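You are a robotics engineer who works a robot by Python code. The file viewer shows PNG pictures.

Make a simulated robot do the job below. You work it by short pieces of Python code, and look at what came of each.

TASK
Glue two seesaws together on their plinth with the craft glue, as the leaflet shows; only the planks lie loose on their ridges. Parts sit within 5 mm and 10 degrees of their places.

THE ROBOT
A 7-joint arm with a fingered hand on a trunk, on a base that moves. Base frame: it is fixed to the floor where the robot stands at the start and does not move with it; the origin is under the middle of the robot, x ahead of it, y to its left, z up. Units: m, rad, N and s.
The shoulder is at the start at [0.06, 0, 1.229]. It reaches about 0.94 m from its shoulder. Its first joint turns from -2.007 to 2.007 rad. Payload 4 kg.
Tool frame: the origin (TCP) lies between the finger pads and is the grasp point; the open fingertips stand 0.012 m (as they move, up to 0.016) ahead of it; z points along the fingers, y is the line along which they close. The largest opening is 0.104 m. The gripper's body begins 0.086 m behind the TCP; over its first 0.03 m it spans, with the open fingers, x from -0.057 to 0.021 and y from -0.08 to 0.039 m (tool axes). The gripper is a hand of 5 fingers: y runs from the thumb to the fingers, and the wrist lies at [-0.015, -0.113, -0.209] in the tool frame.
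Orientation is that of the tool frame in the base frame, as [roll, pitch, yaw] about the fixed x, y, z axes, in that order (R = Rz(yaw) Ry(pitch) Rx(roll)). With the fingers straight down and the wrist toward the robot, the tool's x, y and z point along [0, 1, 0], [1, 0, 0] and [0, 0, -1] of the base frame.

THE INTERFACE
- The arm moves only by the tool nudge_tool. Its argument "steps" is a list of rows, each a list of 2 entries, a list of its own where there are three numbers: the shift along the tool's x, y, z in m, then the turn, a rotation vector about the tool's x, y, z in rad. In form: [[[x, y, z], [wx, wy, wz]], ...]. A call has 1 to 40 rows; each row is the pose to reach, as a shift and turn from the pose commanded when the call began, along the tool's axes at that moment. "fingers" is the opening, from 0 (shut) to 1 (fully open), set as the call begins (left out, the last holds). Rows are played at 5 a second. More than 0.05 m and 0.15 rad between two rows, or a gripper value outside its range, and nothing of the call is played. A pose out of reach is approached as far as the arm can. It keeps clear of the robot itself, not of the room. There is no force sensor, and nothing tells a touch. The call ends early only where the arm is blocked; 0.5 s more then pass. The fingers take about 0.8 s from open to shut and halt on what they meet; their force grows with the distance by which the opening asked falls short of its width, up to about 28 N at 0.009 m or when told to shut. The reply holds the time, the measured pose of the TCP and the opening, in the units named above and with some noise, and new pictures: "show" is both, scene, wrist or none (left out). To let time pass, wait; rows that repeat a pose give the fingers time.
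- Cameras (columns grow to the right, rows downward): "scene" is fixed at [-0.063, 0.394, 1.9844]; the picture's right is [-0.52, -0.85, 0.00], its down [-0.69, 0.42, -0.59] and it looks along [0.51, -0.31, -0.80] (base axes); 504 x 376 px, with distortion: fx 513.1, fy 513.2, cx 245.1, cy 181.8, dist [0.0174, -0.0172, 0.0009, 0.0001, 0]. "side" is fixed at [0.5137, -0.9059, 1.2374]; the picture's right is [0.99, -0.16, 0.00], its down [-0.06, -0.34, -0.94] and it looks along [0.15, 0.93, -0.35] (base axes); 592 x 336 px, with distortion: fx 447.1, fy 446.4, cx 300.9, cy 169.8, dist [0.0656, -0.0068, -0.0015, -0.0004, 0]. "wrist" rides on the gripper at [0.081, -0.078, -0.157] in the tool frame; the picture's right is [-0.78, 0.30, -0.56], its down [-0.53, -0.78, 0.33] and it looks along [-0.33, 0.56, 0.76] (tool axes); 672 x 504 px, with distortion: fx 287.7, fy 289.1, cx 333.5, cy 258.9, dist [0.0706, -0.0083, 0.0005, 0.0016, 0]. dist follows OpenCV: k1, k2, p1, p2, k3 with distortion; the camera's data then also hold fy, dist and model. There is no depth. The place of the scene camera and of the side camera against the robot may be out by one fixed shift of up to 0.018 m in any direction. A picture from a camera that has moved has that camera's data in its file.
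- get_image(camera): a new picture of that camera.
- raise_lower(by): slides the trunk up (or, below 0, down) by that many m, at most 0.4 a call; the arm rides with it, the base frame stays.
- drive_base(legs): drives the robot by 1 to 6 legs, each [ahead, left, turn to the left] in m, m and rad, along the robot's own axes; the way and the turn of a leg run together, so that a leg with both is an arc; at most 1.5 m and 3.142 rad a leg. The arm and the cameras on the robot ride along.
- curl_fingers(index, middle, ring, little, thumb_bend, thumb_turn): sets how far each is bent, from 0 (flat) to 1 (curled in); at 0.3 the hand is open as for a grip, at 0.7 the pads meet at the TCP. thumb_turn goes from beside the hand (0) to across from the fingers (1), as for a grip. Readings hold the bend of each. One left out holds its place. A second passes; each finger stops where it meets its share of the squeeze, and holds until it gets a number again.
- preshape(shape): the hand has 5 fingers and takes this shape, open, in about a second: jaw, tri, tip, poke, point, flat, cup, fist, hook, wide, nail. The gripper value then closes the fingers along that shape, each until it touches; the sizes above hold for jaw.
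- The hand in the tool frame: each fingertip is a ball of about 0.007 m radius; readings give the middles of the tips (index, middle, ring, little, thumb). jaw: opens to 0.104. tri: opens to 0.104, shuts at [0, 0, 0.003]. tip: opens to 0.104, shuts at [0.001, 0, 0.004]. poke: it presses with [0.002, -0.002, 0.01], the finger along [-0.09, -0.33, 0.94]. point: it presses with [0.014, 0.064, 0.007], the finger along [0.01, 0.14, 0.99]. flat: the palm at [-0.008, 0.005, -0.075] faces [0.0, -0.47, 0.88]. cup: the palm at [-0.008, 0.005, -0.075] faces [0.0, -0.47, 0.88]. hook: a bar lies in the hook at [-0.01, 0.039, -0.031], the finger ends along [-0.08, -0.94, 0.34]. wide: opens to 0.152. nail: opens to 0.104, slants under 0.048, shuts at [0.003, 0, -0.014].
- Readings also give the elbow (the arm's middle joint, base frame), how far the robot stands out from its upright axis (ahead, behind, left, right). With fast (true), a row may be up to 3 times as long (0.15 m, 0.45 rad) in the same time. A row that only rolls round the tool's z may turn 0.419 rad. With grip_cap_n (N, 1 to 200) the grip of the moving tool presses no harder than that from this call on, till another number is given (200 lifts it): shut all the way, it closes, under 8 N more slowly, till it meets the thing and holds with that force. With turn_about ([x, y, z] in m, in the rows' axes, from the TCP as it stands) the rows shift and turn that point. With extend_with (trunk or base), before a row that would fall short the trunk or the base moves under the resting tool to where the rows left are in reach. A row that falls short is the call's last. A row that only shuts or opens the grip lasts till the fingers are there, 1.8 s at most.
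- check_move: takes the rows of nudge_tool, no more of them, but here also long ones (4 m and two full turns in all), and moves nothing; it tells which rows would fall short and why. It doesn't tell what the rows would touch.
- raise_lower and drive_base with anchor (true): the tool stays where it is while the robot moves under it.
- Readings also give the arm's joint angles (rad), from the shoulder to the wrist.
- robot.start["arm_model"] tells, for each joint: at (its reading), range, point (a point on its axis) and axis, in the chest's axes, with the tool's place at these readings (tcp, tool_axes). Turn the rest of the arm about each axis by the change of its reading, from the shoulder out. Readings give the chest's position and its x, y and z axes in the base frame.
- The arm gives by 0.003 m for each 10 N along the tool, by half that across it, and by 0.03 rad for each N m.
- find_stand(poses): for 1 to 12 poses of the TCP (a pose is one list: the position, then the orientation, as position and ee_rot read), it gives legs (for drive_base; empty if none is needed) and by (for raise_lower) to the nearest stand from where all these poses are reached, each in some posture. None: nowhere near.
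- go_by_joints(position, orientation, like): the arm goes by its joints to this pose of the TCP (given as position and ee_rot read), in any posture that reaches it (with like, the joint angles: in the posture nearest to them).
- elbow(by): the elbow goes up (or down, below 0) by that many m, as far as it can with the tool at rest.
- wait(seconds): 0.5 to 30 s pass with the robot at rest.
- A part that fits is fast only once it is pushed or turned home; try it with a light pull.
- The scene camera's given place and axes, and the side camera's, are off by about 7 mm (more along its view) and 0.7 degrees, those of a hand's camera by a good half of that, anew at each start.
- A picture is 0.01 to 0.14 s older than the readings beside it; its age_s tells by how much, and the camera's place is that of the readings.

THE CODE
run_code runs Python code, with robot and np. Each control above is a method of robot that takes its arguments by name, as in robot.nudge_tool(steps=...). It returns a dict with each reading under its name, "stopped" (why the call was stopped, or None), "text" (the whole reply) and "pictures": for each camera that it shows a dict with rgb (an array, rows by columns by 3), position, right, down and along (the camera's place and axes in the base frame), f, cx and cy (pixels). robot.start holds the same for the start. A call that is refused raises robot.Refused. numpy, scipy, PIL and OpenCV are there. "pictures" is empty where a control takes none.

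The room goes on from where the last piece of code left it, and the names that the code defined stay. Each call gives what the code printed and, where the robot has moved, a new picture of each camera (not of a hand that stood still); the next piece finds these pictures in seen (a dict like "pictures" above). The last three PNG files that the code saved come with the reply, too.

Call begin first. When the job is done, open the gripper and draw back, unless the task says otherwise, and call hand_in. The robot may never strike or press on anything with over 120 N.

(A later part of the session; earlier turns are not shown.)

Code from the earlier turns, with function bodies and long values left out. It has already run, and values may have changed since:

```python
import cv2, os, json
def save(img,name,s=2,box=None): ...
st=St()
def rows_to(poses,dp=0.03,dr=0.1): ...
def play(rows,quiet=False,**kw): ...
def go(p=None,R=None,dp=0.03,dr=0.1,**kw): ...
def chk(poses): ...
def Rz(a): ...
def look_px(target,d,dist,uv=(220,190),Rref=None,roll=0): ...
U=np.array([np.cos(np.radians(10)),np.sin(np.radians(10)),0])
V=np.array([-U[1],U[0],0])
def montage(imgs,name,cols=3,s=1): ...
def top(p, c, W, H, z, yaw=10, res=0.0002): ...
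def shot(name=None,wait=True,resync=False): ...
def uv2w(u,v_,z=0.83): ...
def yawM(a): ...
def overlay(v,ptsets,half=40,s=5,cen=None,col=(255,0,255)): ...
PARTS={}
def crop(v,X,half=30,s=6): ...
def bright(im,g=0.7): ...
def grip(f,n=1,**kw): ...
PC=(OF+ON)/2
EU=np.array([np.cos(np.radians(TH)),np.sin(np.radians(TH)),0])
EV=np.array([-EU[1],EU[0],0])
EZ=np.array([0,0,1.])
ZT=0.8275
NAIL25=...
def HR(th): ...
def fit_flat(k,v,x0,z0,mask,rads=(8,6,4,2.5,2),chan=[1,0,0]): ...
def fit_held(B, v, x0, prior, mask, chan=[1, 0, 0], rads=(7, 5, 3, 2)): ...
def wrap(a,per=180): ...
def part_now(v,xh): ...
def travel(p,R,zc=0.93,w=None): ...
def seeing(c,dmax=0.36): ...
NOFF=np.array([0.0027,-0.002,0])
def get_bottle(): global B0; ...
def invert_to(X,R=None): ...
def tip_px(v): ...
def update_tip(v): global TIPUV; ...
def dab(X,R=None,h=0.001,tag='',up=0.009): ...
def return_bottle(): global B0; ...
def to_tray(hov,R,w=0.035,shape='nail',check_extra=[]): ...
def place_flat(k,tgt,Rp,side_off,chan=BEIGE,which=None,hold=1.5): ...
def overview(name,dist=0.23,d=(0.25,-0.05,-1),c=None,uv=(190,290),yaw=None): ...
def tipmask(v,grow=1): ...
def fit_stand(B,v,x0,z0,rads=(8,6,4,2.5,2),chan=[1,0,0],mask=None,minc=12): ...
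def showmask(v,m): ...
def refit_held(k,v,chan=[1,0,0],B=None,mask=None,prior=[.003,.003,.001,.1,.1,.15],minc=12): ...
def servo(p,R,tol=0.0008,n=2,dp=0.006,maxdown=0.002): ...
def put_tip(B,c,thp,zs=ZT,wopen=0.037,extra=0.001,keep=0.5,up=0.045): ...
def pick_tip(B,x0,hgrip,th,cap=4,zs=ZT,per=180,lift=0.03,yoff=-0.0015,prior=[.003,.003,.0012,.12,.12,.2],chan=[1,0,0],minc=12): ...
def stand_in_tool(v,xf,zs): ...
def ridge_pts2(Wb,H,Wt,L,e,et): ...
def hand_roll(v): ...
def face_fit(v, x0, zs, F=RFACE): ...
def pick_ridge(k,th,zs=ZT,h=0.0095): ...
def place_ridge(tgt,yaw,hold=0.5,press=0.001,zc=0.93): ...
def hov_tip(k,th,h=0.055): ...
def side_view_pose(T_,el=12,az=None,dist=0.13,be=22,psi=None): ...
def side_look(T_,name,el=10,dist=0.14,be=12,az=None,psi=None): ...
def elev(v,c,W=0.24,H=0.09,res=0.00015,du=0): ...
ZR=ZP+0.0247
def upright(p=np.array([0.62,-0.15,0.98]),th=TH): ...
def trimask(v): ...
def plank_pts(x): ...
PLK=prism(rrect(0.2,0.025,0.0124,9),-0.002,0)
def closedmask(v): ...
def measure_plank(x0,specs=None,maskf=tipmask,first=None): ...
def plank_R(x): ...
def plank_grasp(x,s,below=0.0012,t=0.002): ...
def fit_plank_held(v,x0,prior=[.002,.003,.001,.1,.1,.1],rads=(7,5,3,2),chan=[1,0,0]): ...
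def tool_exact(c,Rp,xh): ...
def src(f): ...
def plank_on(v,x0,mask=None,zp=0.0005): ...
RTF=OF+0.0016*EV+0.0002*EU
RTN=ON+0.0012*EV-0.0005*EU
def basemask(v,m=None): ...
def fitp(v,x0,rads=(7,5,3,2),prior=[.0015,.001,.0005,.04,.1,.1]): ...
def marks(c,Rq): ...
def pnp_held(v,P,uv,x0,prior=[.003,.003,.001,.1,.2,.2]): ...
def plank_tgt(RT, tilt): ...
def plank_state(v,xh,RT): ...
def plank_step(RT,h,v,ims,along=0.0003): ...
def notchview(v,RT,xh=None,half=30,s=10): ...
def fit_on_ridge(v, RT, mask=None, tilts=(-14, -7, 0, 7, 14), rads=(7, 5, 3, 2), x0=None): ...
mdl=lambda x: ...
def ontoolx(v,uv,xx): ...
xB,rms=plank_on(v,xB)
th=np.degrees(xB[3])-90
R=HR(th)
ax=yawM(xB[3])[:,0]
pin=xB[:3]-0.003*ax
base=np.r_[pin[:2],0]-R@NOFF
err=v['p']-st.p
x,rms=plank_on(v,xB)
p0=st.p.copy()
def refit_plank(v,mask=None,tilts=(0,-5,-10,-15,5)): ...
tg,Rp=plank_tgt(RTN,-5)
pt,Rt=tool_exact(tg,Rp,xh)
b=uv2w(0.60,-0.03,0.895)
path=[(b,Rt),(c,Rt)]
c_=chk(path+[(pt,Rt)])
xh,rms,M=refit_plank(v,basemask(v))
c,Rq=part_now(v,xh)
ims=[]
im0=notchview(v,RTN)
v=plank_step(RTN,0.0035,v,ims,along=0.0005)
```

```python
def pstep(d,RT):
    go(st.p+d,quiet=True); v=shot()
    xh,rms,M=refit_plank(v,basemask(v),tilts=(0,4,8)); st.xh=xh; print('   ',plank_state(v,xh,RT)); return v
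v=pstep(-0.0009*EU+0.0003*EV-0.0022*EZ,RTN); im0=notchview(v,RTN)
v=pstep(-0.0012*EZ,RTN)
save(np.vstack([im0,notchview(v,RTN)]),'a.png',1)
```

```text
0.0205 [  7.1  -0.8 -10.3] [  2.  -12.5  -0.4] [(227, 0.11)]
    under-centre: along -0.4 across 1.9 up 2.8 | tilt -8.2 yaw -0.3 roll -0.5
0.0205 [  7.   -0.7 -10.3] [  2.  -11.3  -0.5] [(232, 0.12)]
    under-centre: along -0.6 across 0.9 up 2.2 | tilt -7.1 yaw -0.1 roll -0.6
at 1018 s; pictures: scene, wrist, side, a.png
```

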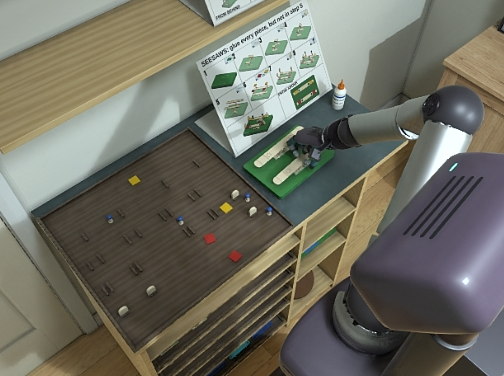

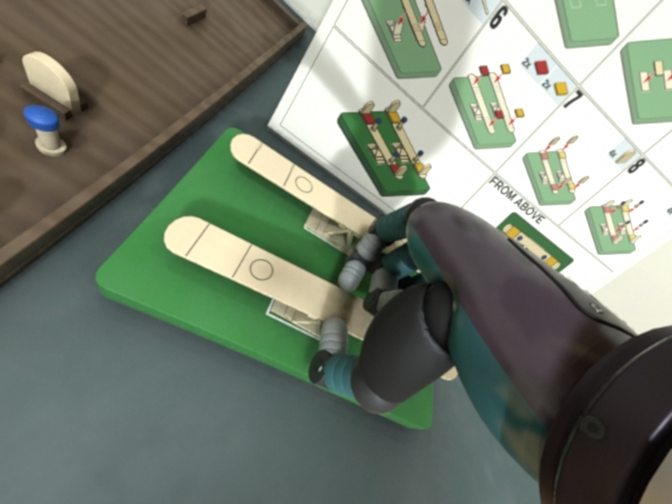

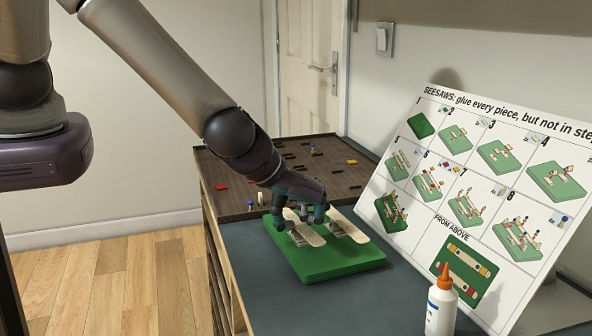

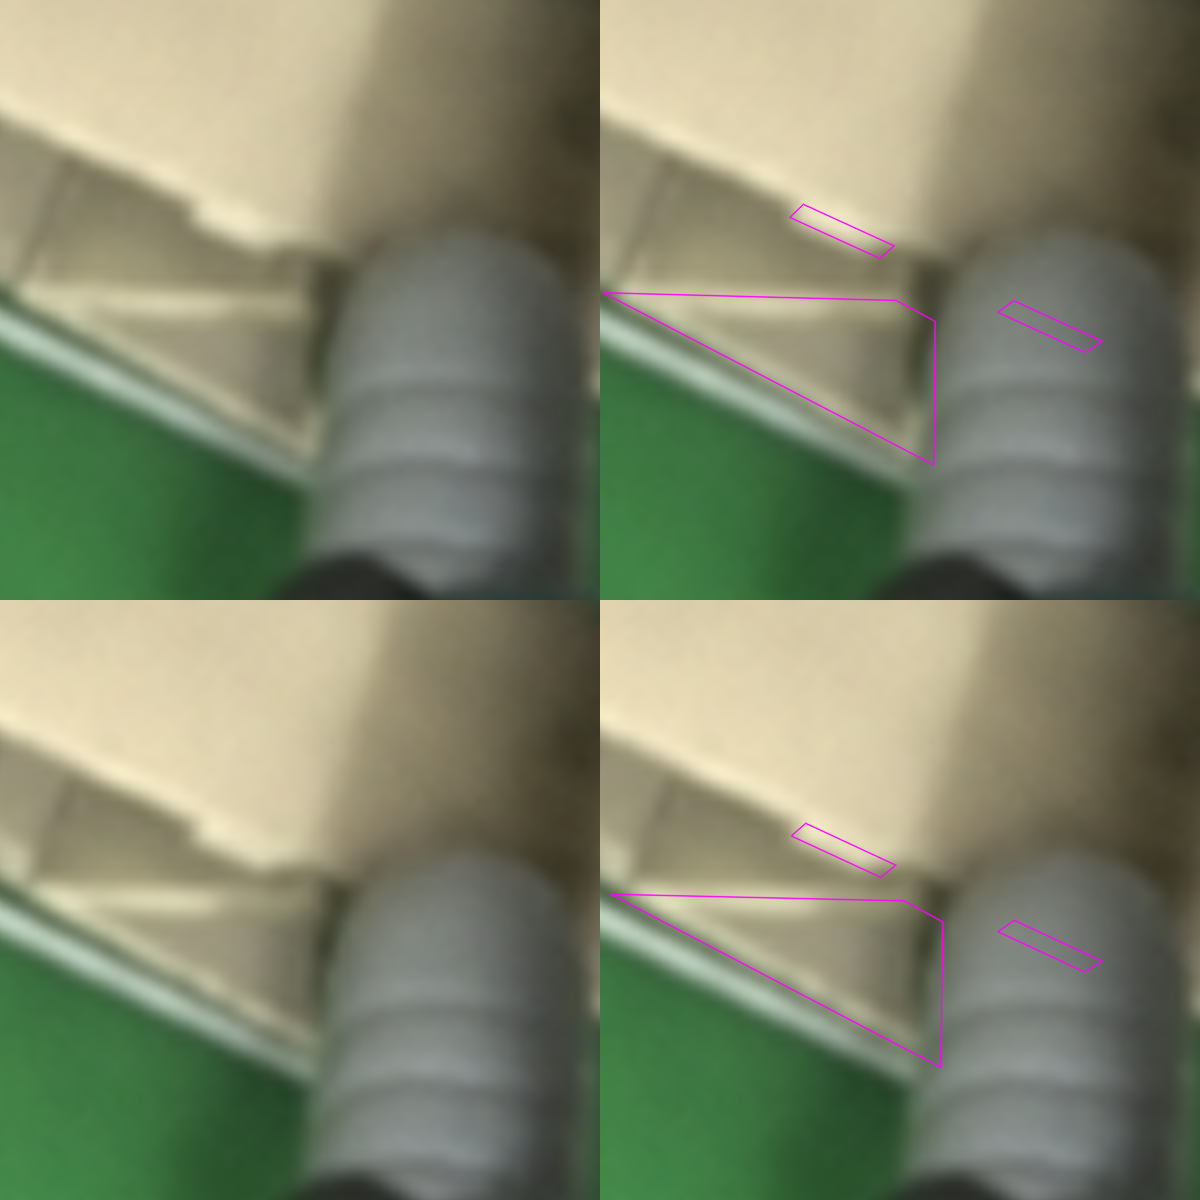

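```python
v=pstep(0.0003*EV-0.0008*EZ,RTN); im0=notchview(v,RTN)
r=grip(0.036/0.104); robot.wait(seconds=1); v=shot()
x,(c,Rq)=fit_on_ridge(v,RTN)
save(np.vstack([im0,notchview(v,RTN)]),'a.png',1)
save(overlay(v,[PLK@Rq.T+c]+marks(c,Rq),110,3,cen=(262,285)),'b.png',1); print(v['tips'][[0,4]])
```

```text
0.0205 [  6.9  -0.4 -10.2] [ 1.6 -7.1 -0.9] [(235, 0.12)]
    under-centre: along 0.5 across 0.0 up 0.6 | tilt -2.8 yaw 0.3 roll -0.9
plank along 0.5 across -0.3 yaw 0.8 tilt -1.2 up -0.1 [(231, 0.09)]
[[ 0.0016  0.0244 -0.0135]
 [ 0.002  -0.0261 -0.0146]]
at 1022 s; pictures: scene, wrist, side, a.png, b.png
```

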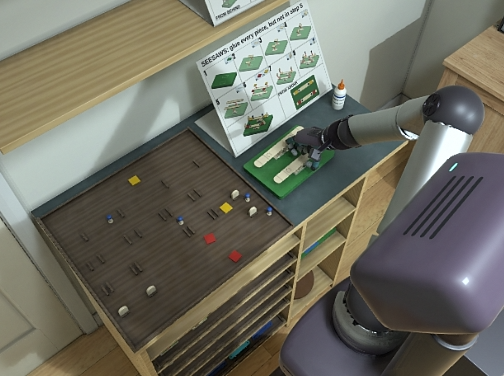

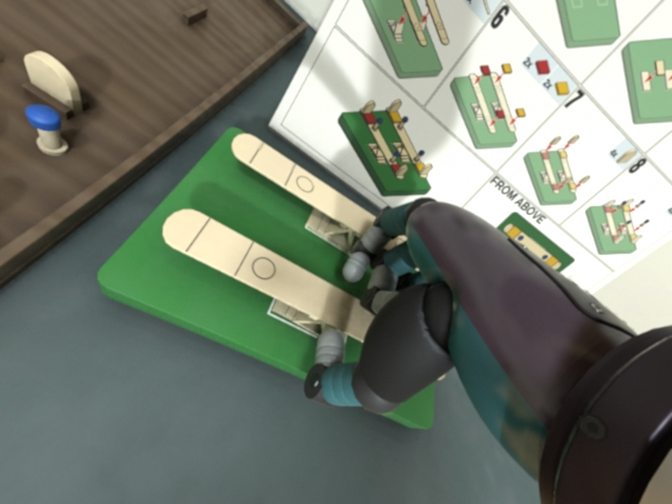

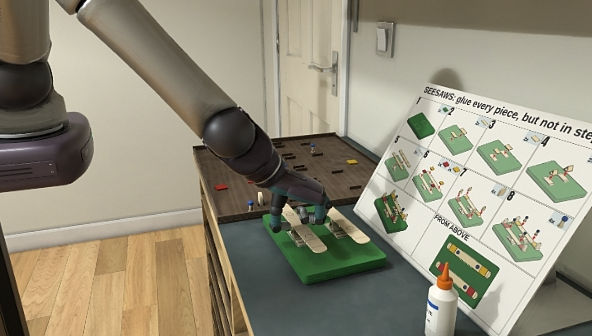

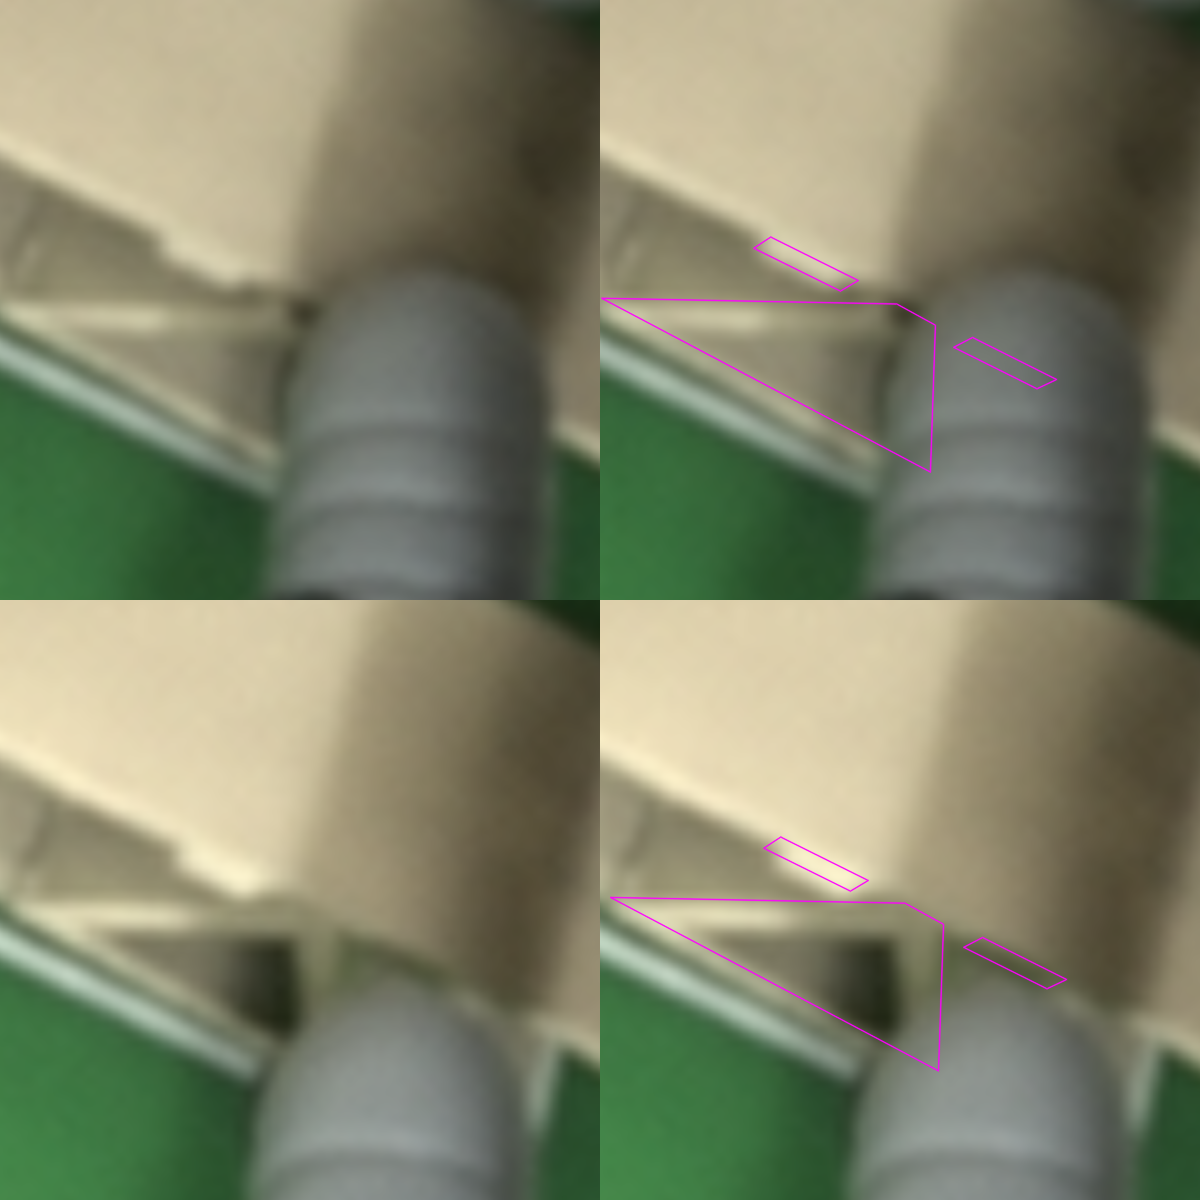

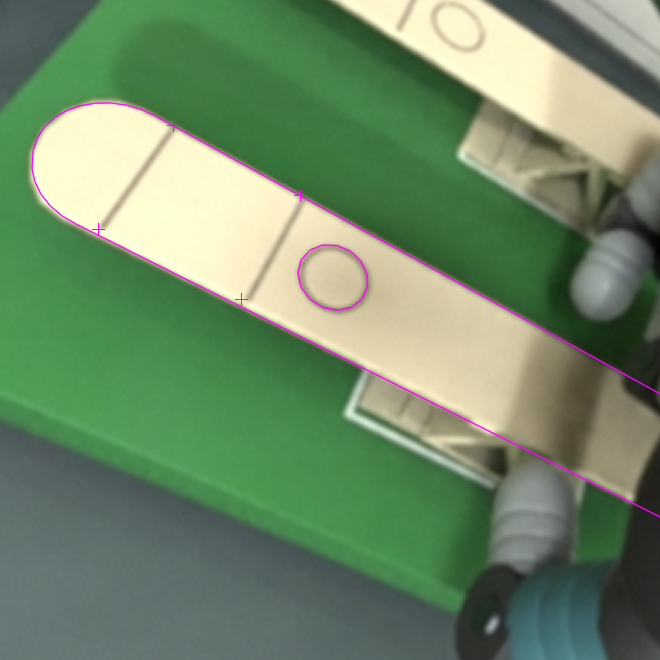

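```python
go(st.p+[0,0,0.03],dp=0.006,quiet=True); st.last=robot.preshape(shape='tip') if False else st.last
v=overview('s5',dist=0.24,d=(0.25,-0.05,-1),uv=(190,290))
out=[]
for RT in (RTN,RTF):
    x,(c,Rq)=fit_on_ridge(v,RT,tilts=(0,)); out+= [PLK@Rq.T+c]+marks(c,Rq)
save(overlay(v,out,170,3,cen=(200,290)),'a.png',1)
v2=side_look(np.r_[PC[:2],ZR],'e2',el=10,dist=0.17)
save(v2['rgb'],'b.png',2)
save(np.vstack([elev(v2,RTN,du=-0.0125,res=0.0002),elev(v2,RTF,du=-0.0125,res=0.0002)]),'c.png',1)
```

```text
plank along 1.4 across 0.2 yaw 1.0 tilt -1.5 up 0.3 [(290, 0.35)]
plank along -0.0 across -0.3 yaw 2.4 tilt -0.1 up 0.3 [(374, 0.15)]
at 1032 s; pictures: scene, wrist, side, a.png, b.png, c.png
```

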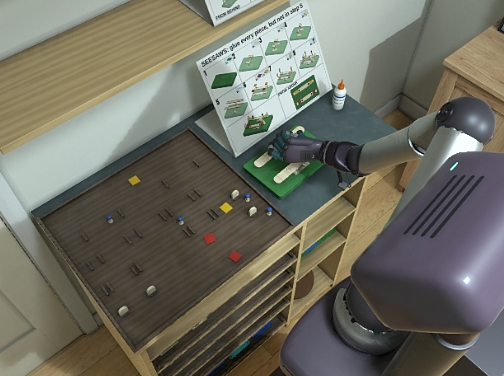

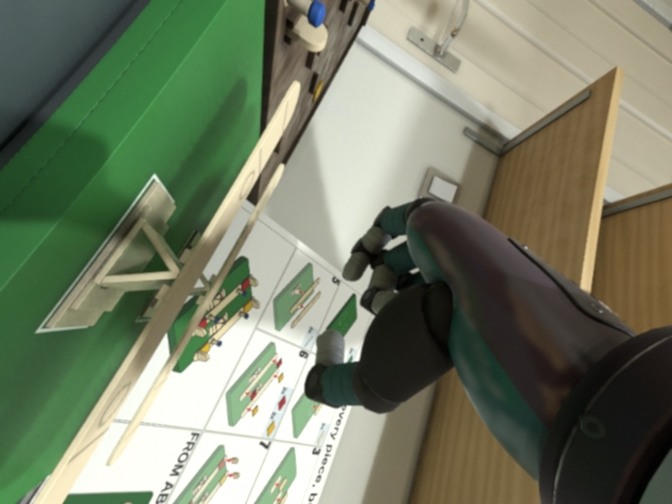

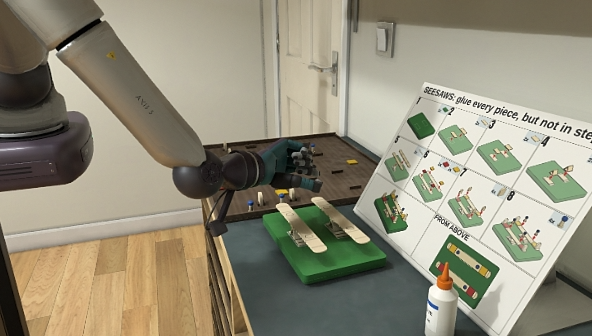

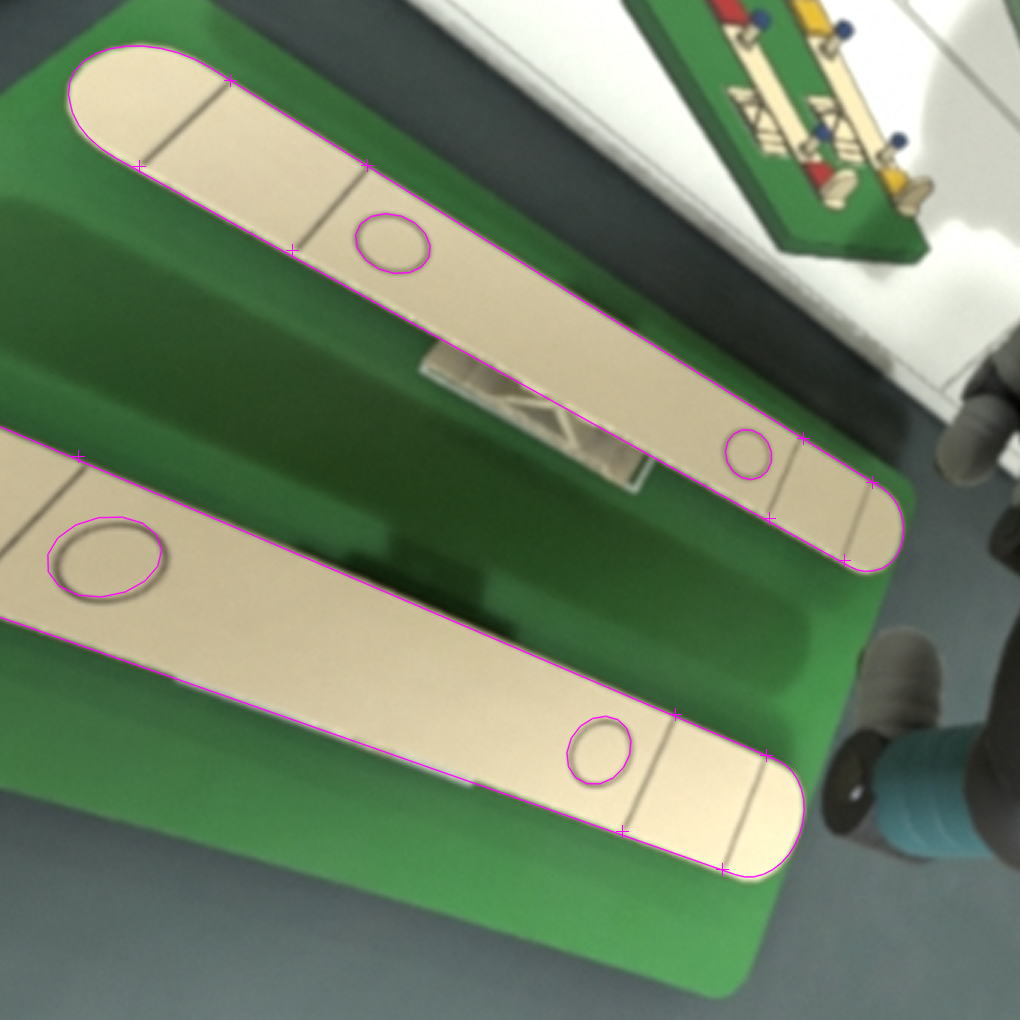

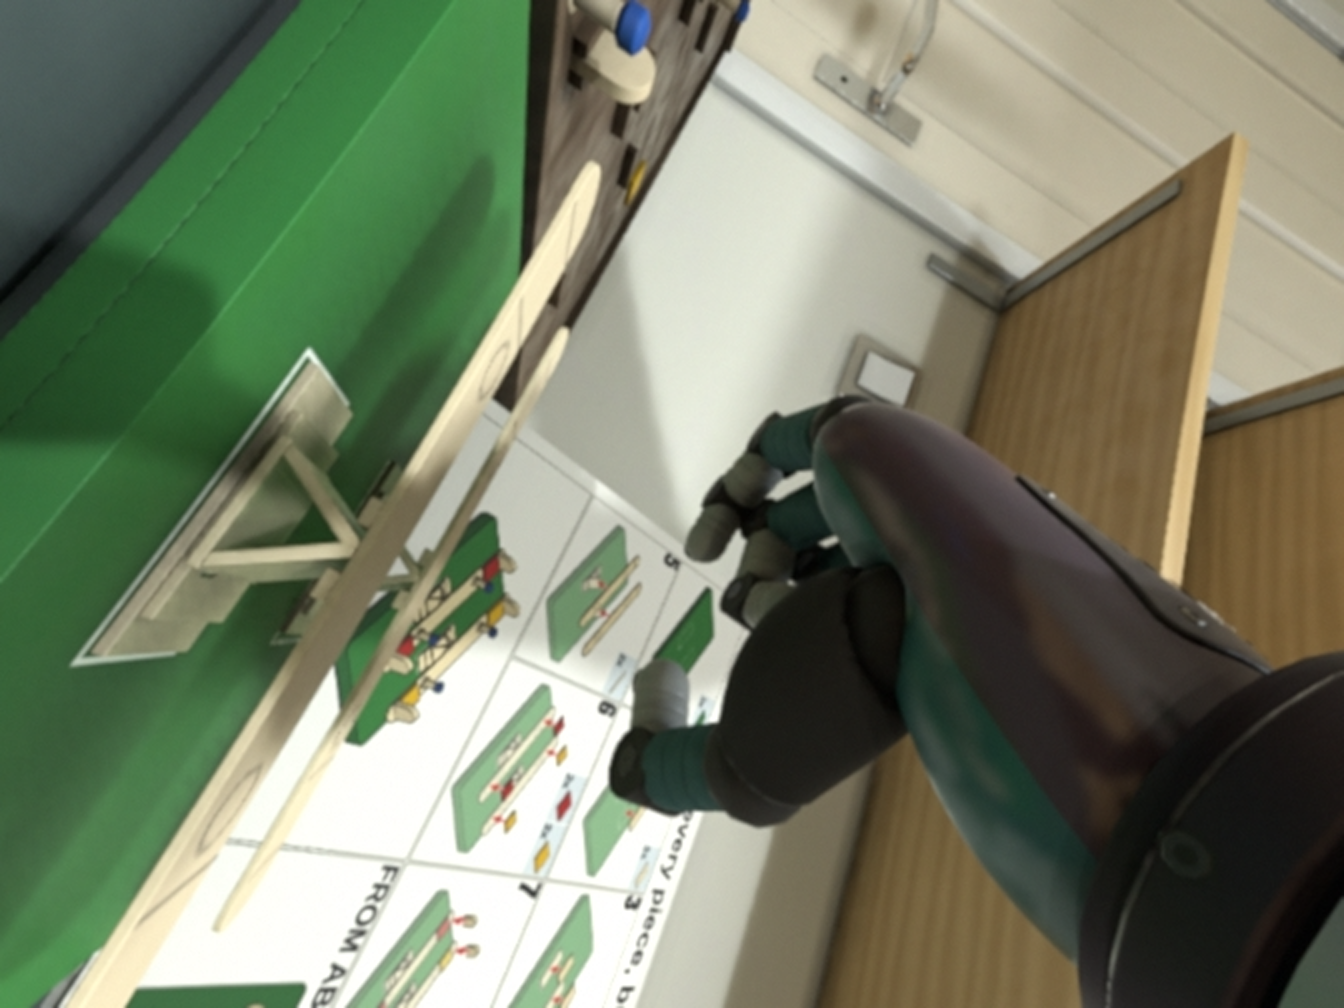

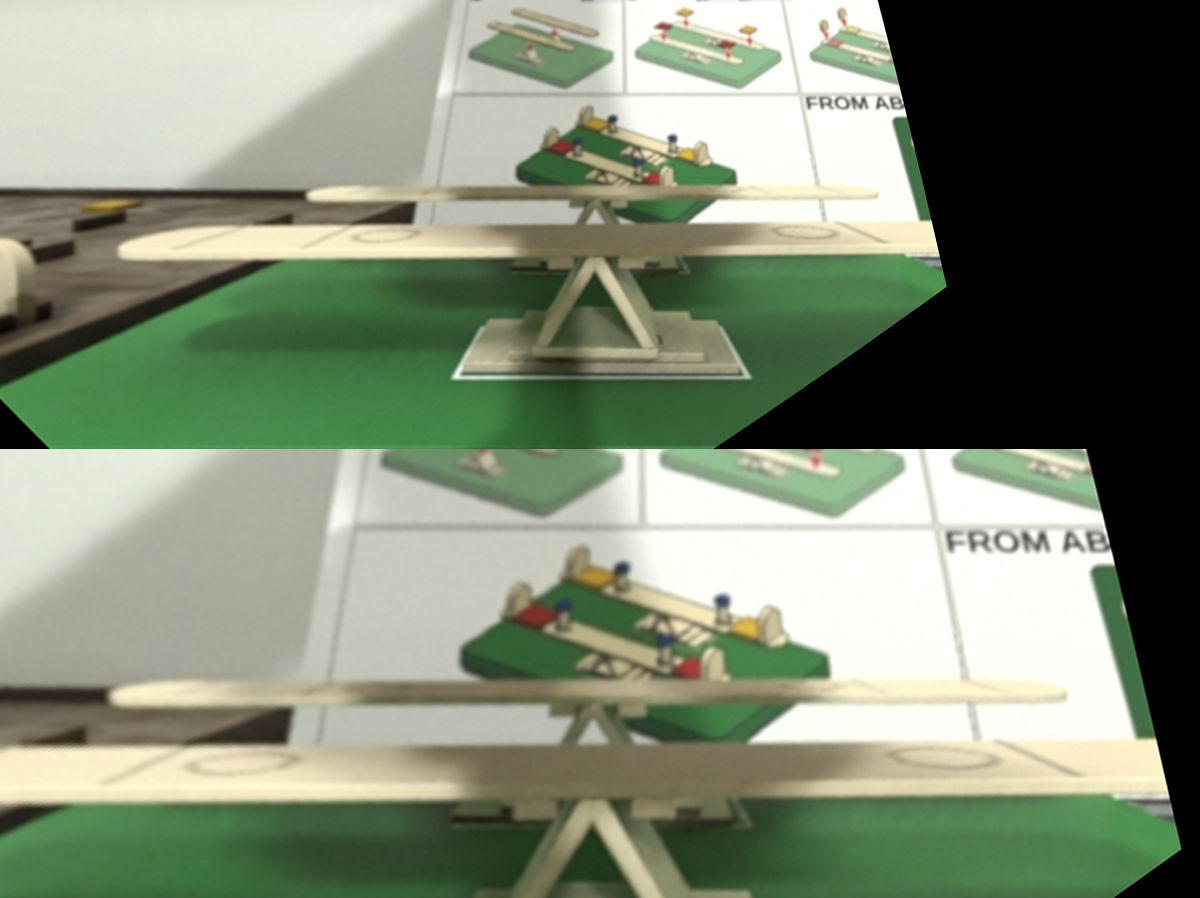

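```python
r=upright(np.array([0.62,-0.10,0.98])); assert st.ok
st.last=robot.preshape(shape='tip'); grip(0.04/0.104,grip_cap_n=2)
def look_at(name,c,d,dist,uv=(200,270),yaw=10):
    pp,RR=look_px(np.array(c),d,dist,uv=uv,Rref=HR(yaw)); a=st.p.copy(); a[2]=max(a[2],pp[2],0.93); b=pp.copy(); b[2]=max(pp[2],0.93)
    path=[(a,st.R),(b,RR),(pp,RR)]; c_=chk(path); assert c_.startswith('every'),c_; assert pp[2]>0.885,pp
    play(rows_to(path,0.035,0.13),quiet=True); v=shot(name,resync=True); v['mask']=tipmask(v); return v
v1=look_at('q1',uv2w(0.59,-0.09,0.83),(0.3,0.05,-1),0.23)
v2=look_at('q2',uv2w(0.60,-0.10,0.83),(0.45,-0.5,-1),0.23,yaw=-10)
save(bright(v1['rgb']),'a.png',2); save(bright(v2['rgb']),'b.png',2)
im,back,fwd=top(v1,uv2w(0.59,-0.06)[:2],0.26,0.28,ZT,res=0.00028); save(bright(im),'c.png',1)
```

```text
at 1046 s; pictures: scene, wrist, side, a.png, b.png, c.png
```

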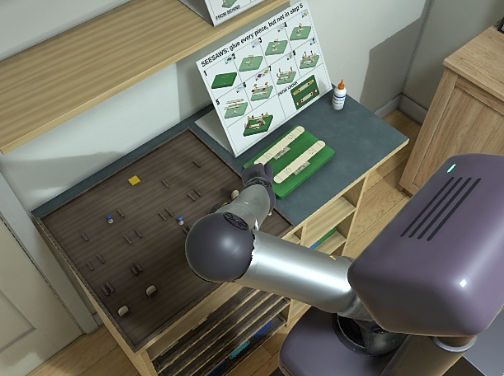

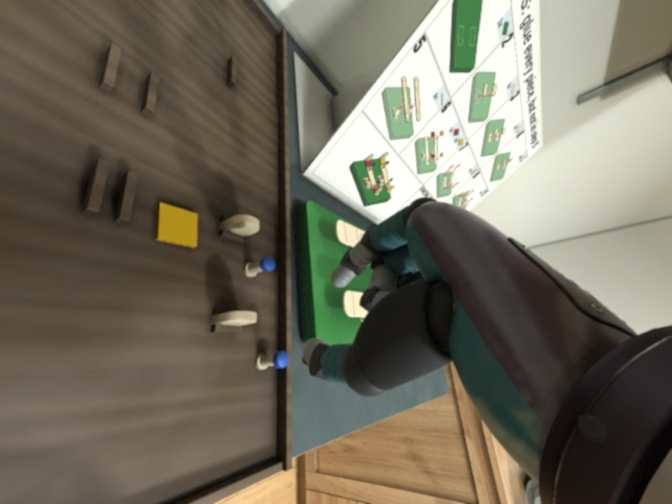

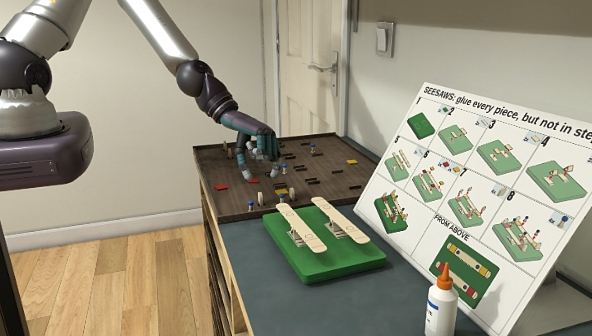

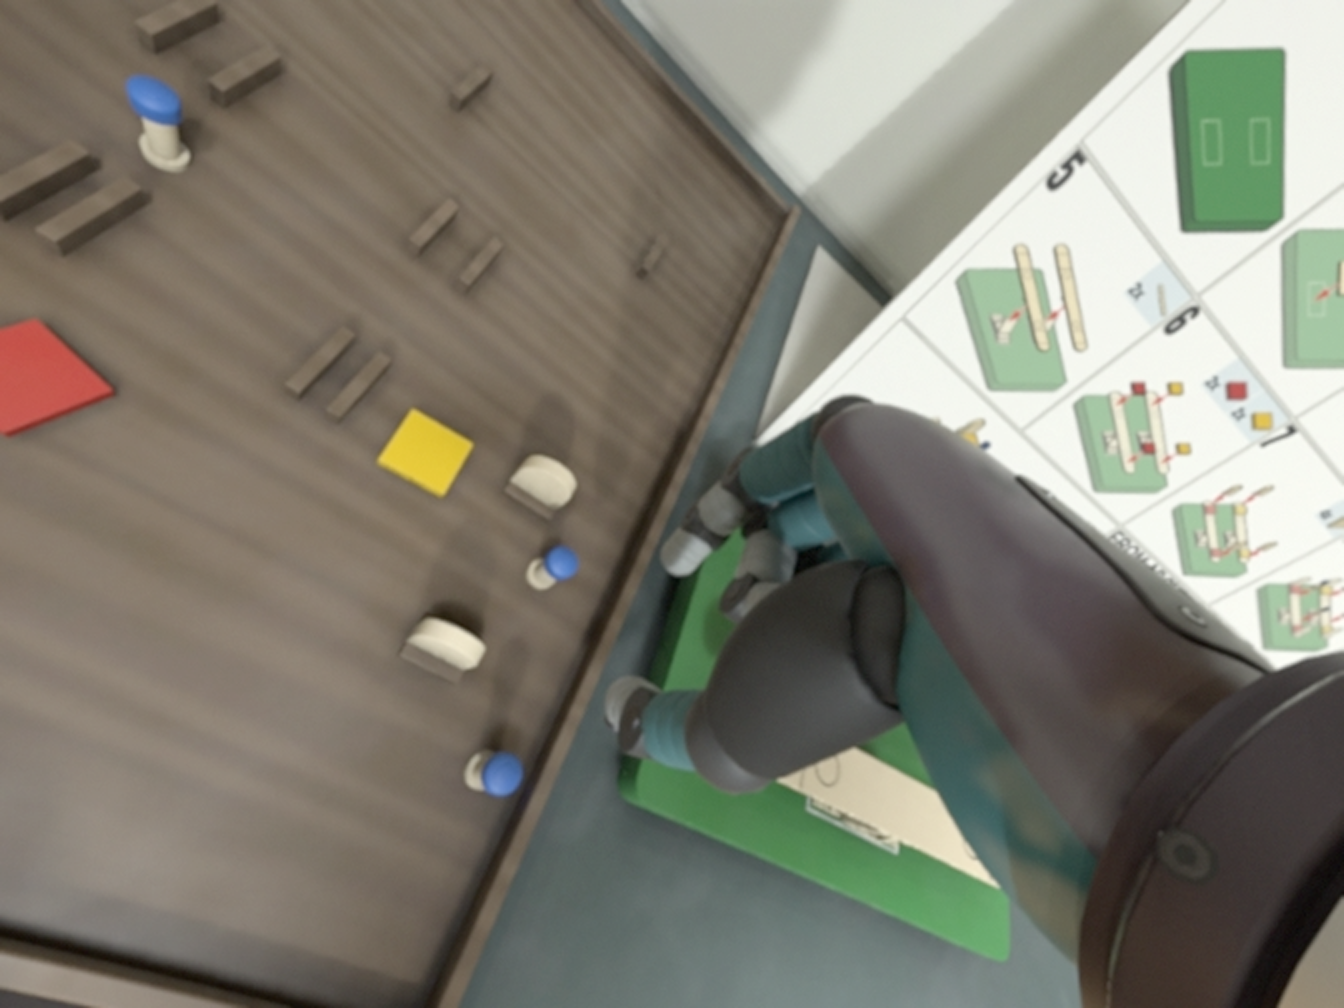

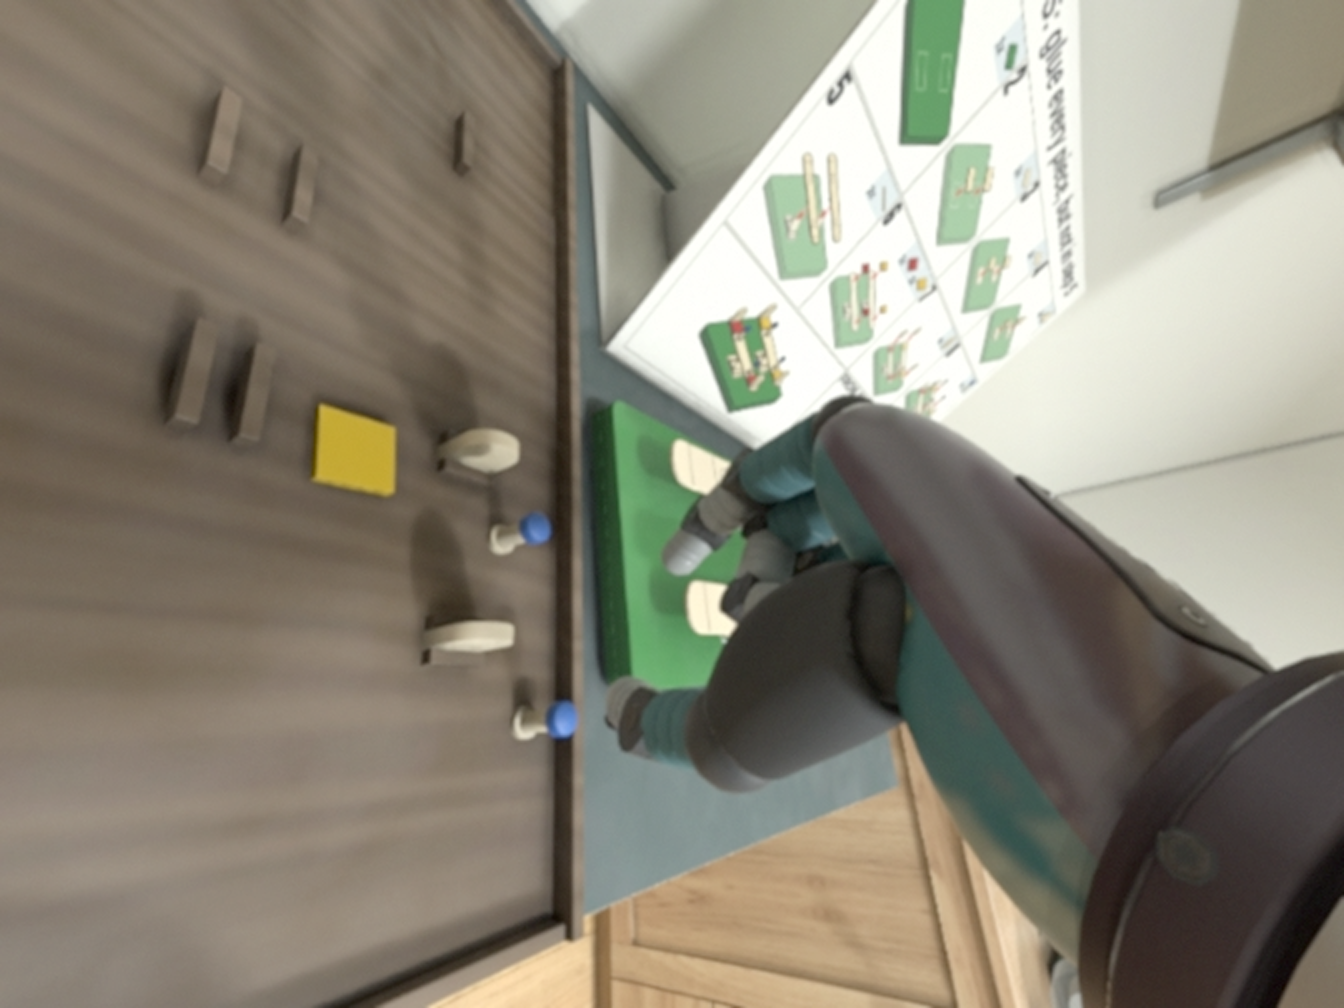

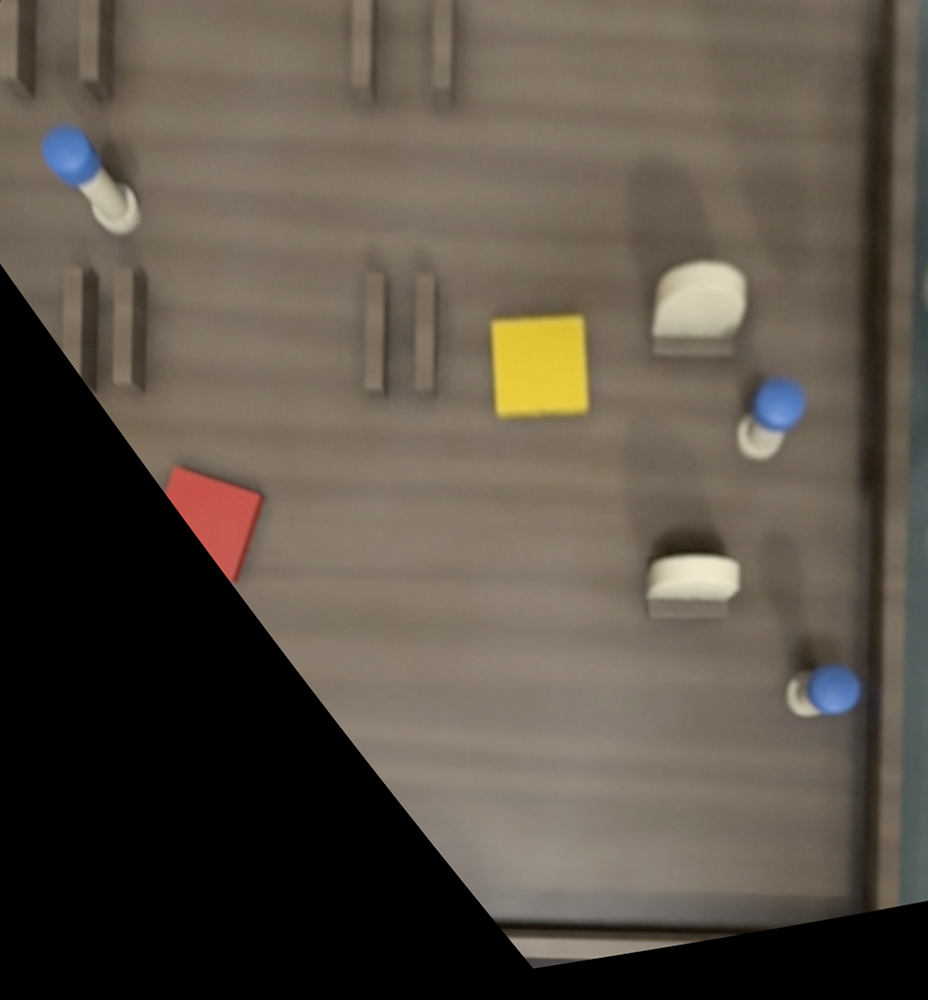

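```python
def slide_seat(k,th,d,dth=0):
    x=PARTS[k]; R=HR(th); hov=np.array([x[0],x[1],ZT+0.05])-R@np.array([0,-0.001,0])
    c_=chk([(np.r_[st.p[:2],0.92],st.R),(np.r_[hov[:2],0.92],R),(hov-[0,0,0.04],R),(hov-[0,0,0.04]+d,Rz(dth)@R)]); assert c_.startswith('every'),c_
    travel(hov,R,zc=0.91,w=0.04); v=shot(resync=True)
    xf,rms,M=fit_flat(k,v,x[[0,1,3]],ZT,tipmask(v)); print(k,'seen',np.round((xf[:2]-x[:2])*1000,1),np.degrees(xf[2]).round(1),rms); assert np.linalg.norm(xf[:2]-x[:2])<0.005 and rms[0][0]>30
    ims=[bright(overlay(v,[M],70,3))]
    R=HR(th+wrap(np.degrees(xf[2])-th,90)); pg=np.array([xf[0],xf[1],ZT+0.0112])-R@np.array([0,-0.001,0])
    go(pg+[0,0,0.008],R,dp=0.012,quiet=True); v=shot(wait=False); err=v['p']-st.p
    go(pg-0.7*err,R,dp=0.004,quiet=True); v=shot(wait=False); print('h',(v['p'][2]-ZT)*1000)
    r=grip(0.012/0.104,grip_cap_n=1); print('w',r['gripper_width']); v=shot(); ims.append(bright(crop(v,v['p'],70,3)))
    if r['gripper_width']<0.018: print('missed'); return ims
    go(st.p+d,Rz(dth)@R,dp=0.008,dr=0.04,quiet=True); v=shot(); ims.append(bright(crop(v,v['p'],70,3)))
    grip(0.04/0.104); go(st.p+[0,0,0.04],dp=0.01,quiet=True); v=shot()
    x2,rms,M=fit_flat(k,v,[xf[0]+d[0],xf[1]+d[1],xf[2]+np.radians(dth)],ZT,tipmask(v),rads=(10,8,6,4,2.5,2)); print(k,'now',x2[:2],np.degrees(x2[2]).round(1),rms,'uv',np.r_[x2[:2],0]@U,np.r_[x2[:2],0]@V)
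    ims.append(bright(overlay(v,[M],70,3))); PARTS[k]=np.array([x2[0],x2[1],ZT+0.003,x2[2]]); return ims
ims=slide_seat('yB',13.1,0.052*U-0.003*V); montage(ims,'a.png',cols=2)
```

```text
yB seen [ 0.  -1.4] 13.0 [(73, 0.31)]
h 10.709907246767237
w 0.0229
yB now [0.6824 0.0347] 12.9 [(74, 0.31)] uv 0.6780669838953947 -0.0843649481084037
at 1058 s; pictures: scene, wrist, side, a.png
```

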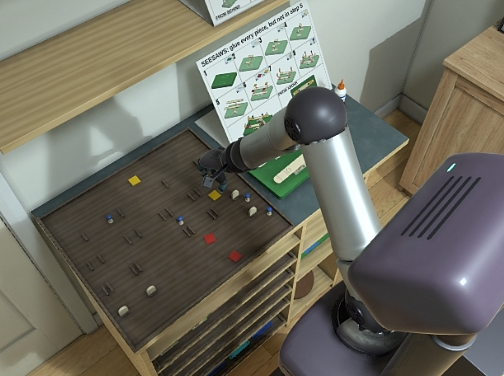

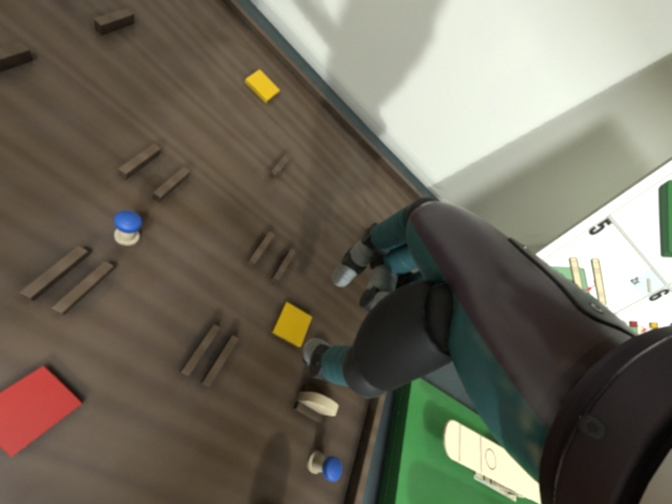

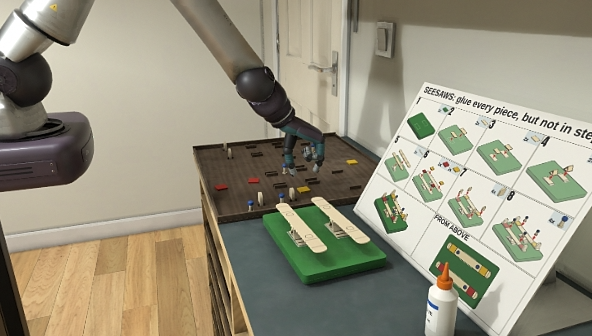

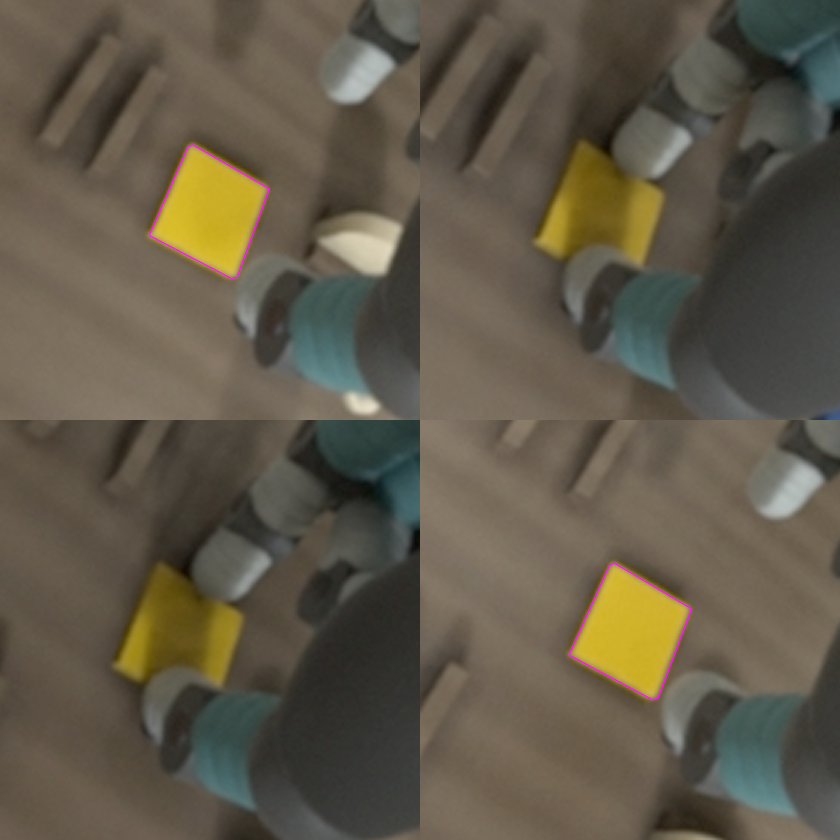

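```python
v=look_at('q3',uv2w(0.85,0.06,0.83),(0.35,0.0,-1),0.23,uv=(220,230))
im,back,fwd=top(v,uv2w(0.87,0.07)[:2],0.26,0.24,ZT,res=0.0003); im=bright(im).copy()
for u_ in np.arange(0.78,0.99,0.02):
    q=fwd(uv2w(u_,0.07,ZT))[0]; cv2.line(im,(0,int(q[1])),(30,int(q[1])),(255,0,0),1); cv2.putText(im,'%.2f'%u_,(32,int(q[1])+4),0,0.4,(255,0,0),1)
save(im,'a.png',1); print(v['position']@U,v['position'][2])
```

```text
Traceback (most recent call last):
  File "code130", line 1, in <module>
    v=look_at('q3',uv2w(0.85,0.06,0.83),(0.35,0.0,-1),0.23,uv=(220,230))
  File "code128", line 5, in look_at
    path=[(a,st.R),(b,RR),(pp,RR)]; c_=chk(path); assert c_.startswith('every'),c_; assert pp[2]>0.885,pp
                                                                                           ^^^^^^^^^^^
AssertionError: [0.815  0.1242 0.8848]
at 1058 s; pictures: scene, wrist, side
```

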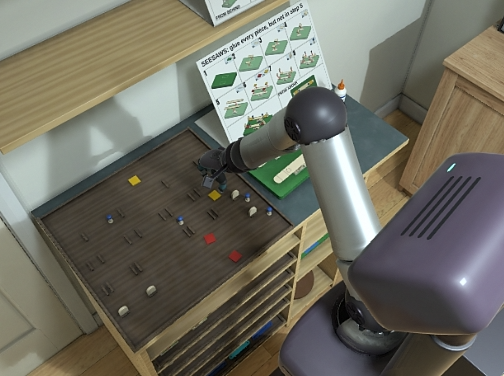

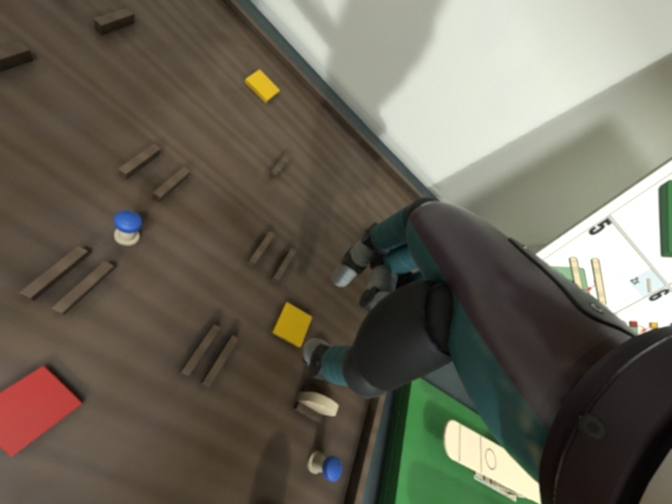

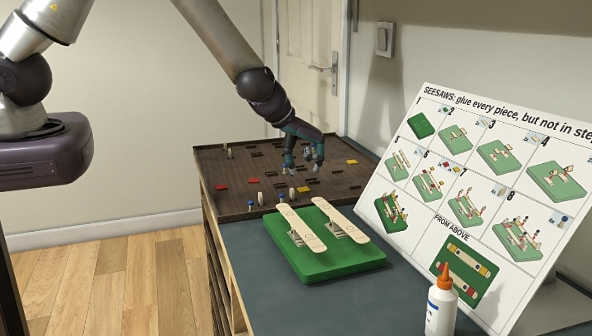

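```python
v=look_at('q3',uv2w(0.85,0.06,0.83),(0.35,0.0,-1),0.24,uv=(220,230))
im,back,fwd=top(v,uv2w(0.87,0.07)[:2],0.26,0.26,ZT,res=0.0003); im=bright(im).copy()
for u_ in np.arange(0.76,0.99,0.02):
    q=fwd(uv2w(u_,0.07,ZT))[0]; cv2.line(im,(0,int(q[1])),(430,int(q[1])),(255,0,0),1); cv2.putText(im,'%.2f'%u_,(432,int(q[1])+4),0,0.4,(255,0,0),1)
save(im,'a.png',1); print(v['position']@U,v['position'][2])
```

```text
0.7747861985063786 1.052275726229224
at 1061 s; pictures: scene, wrist, side, a.png
```

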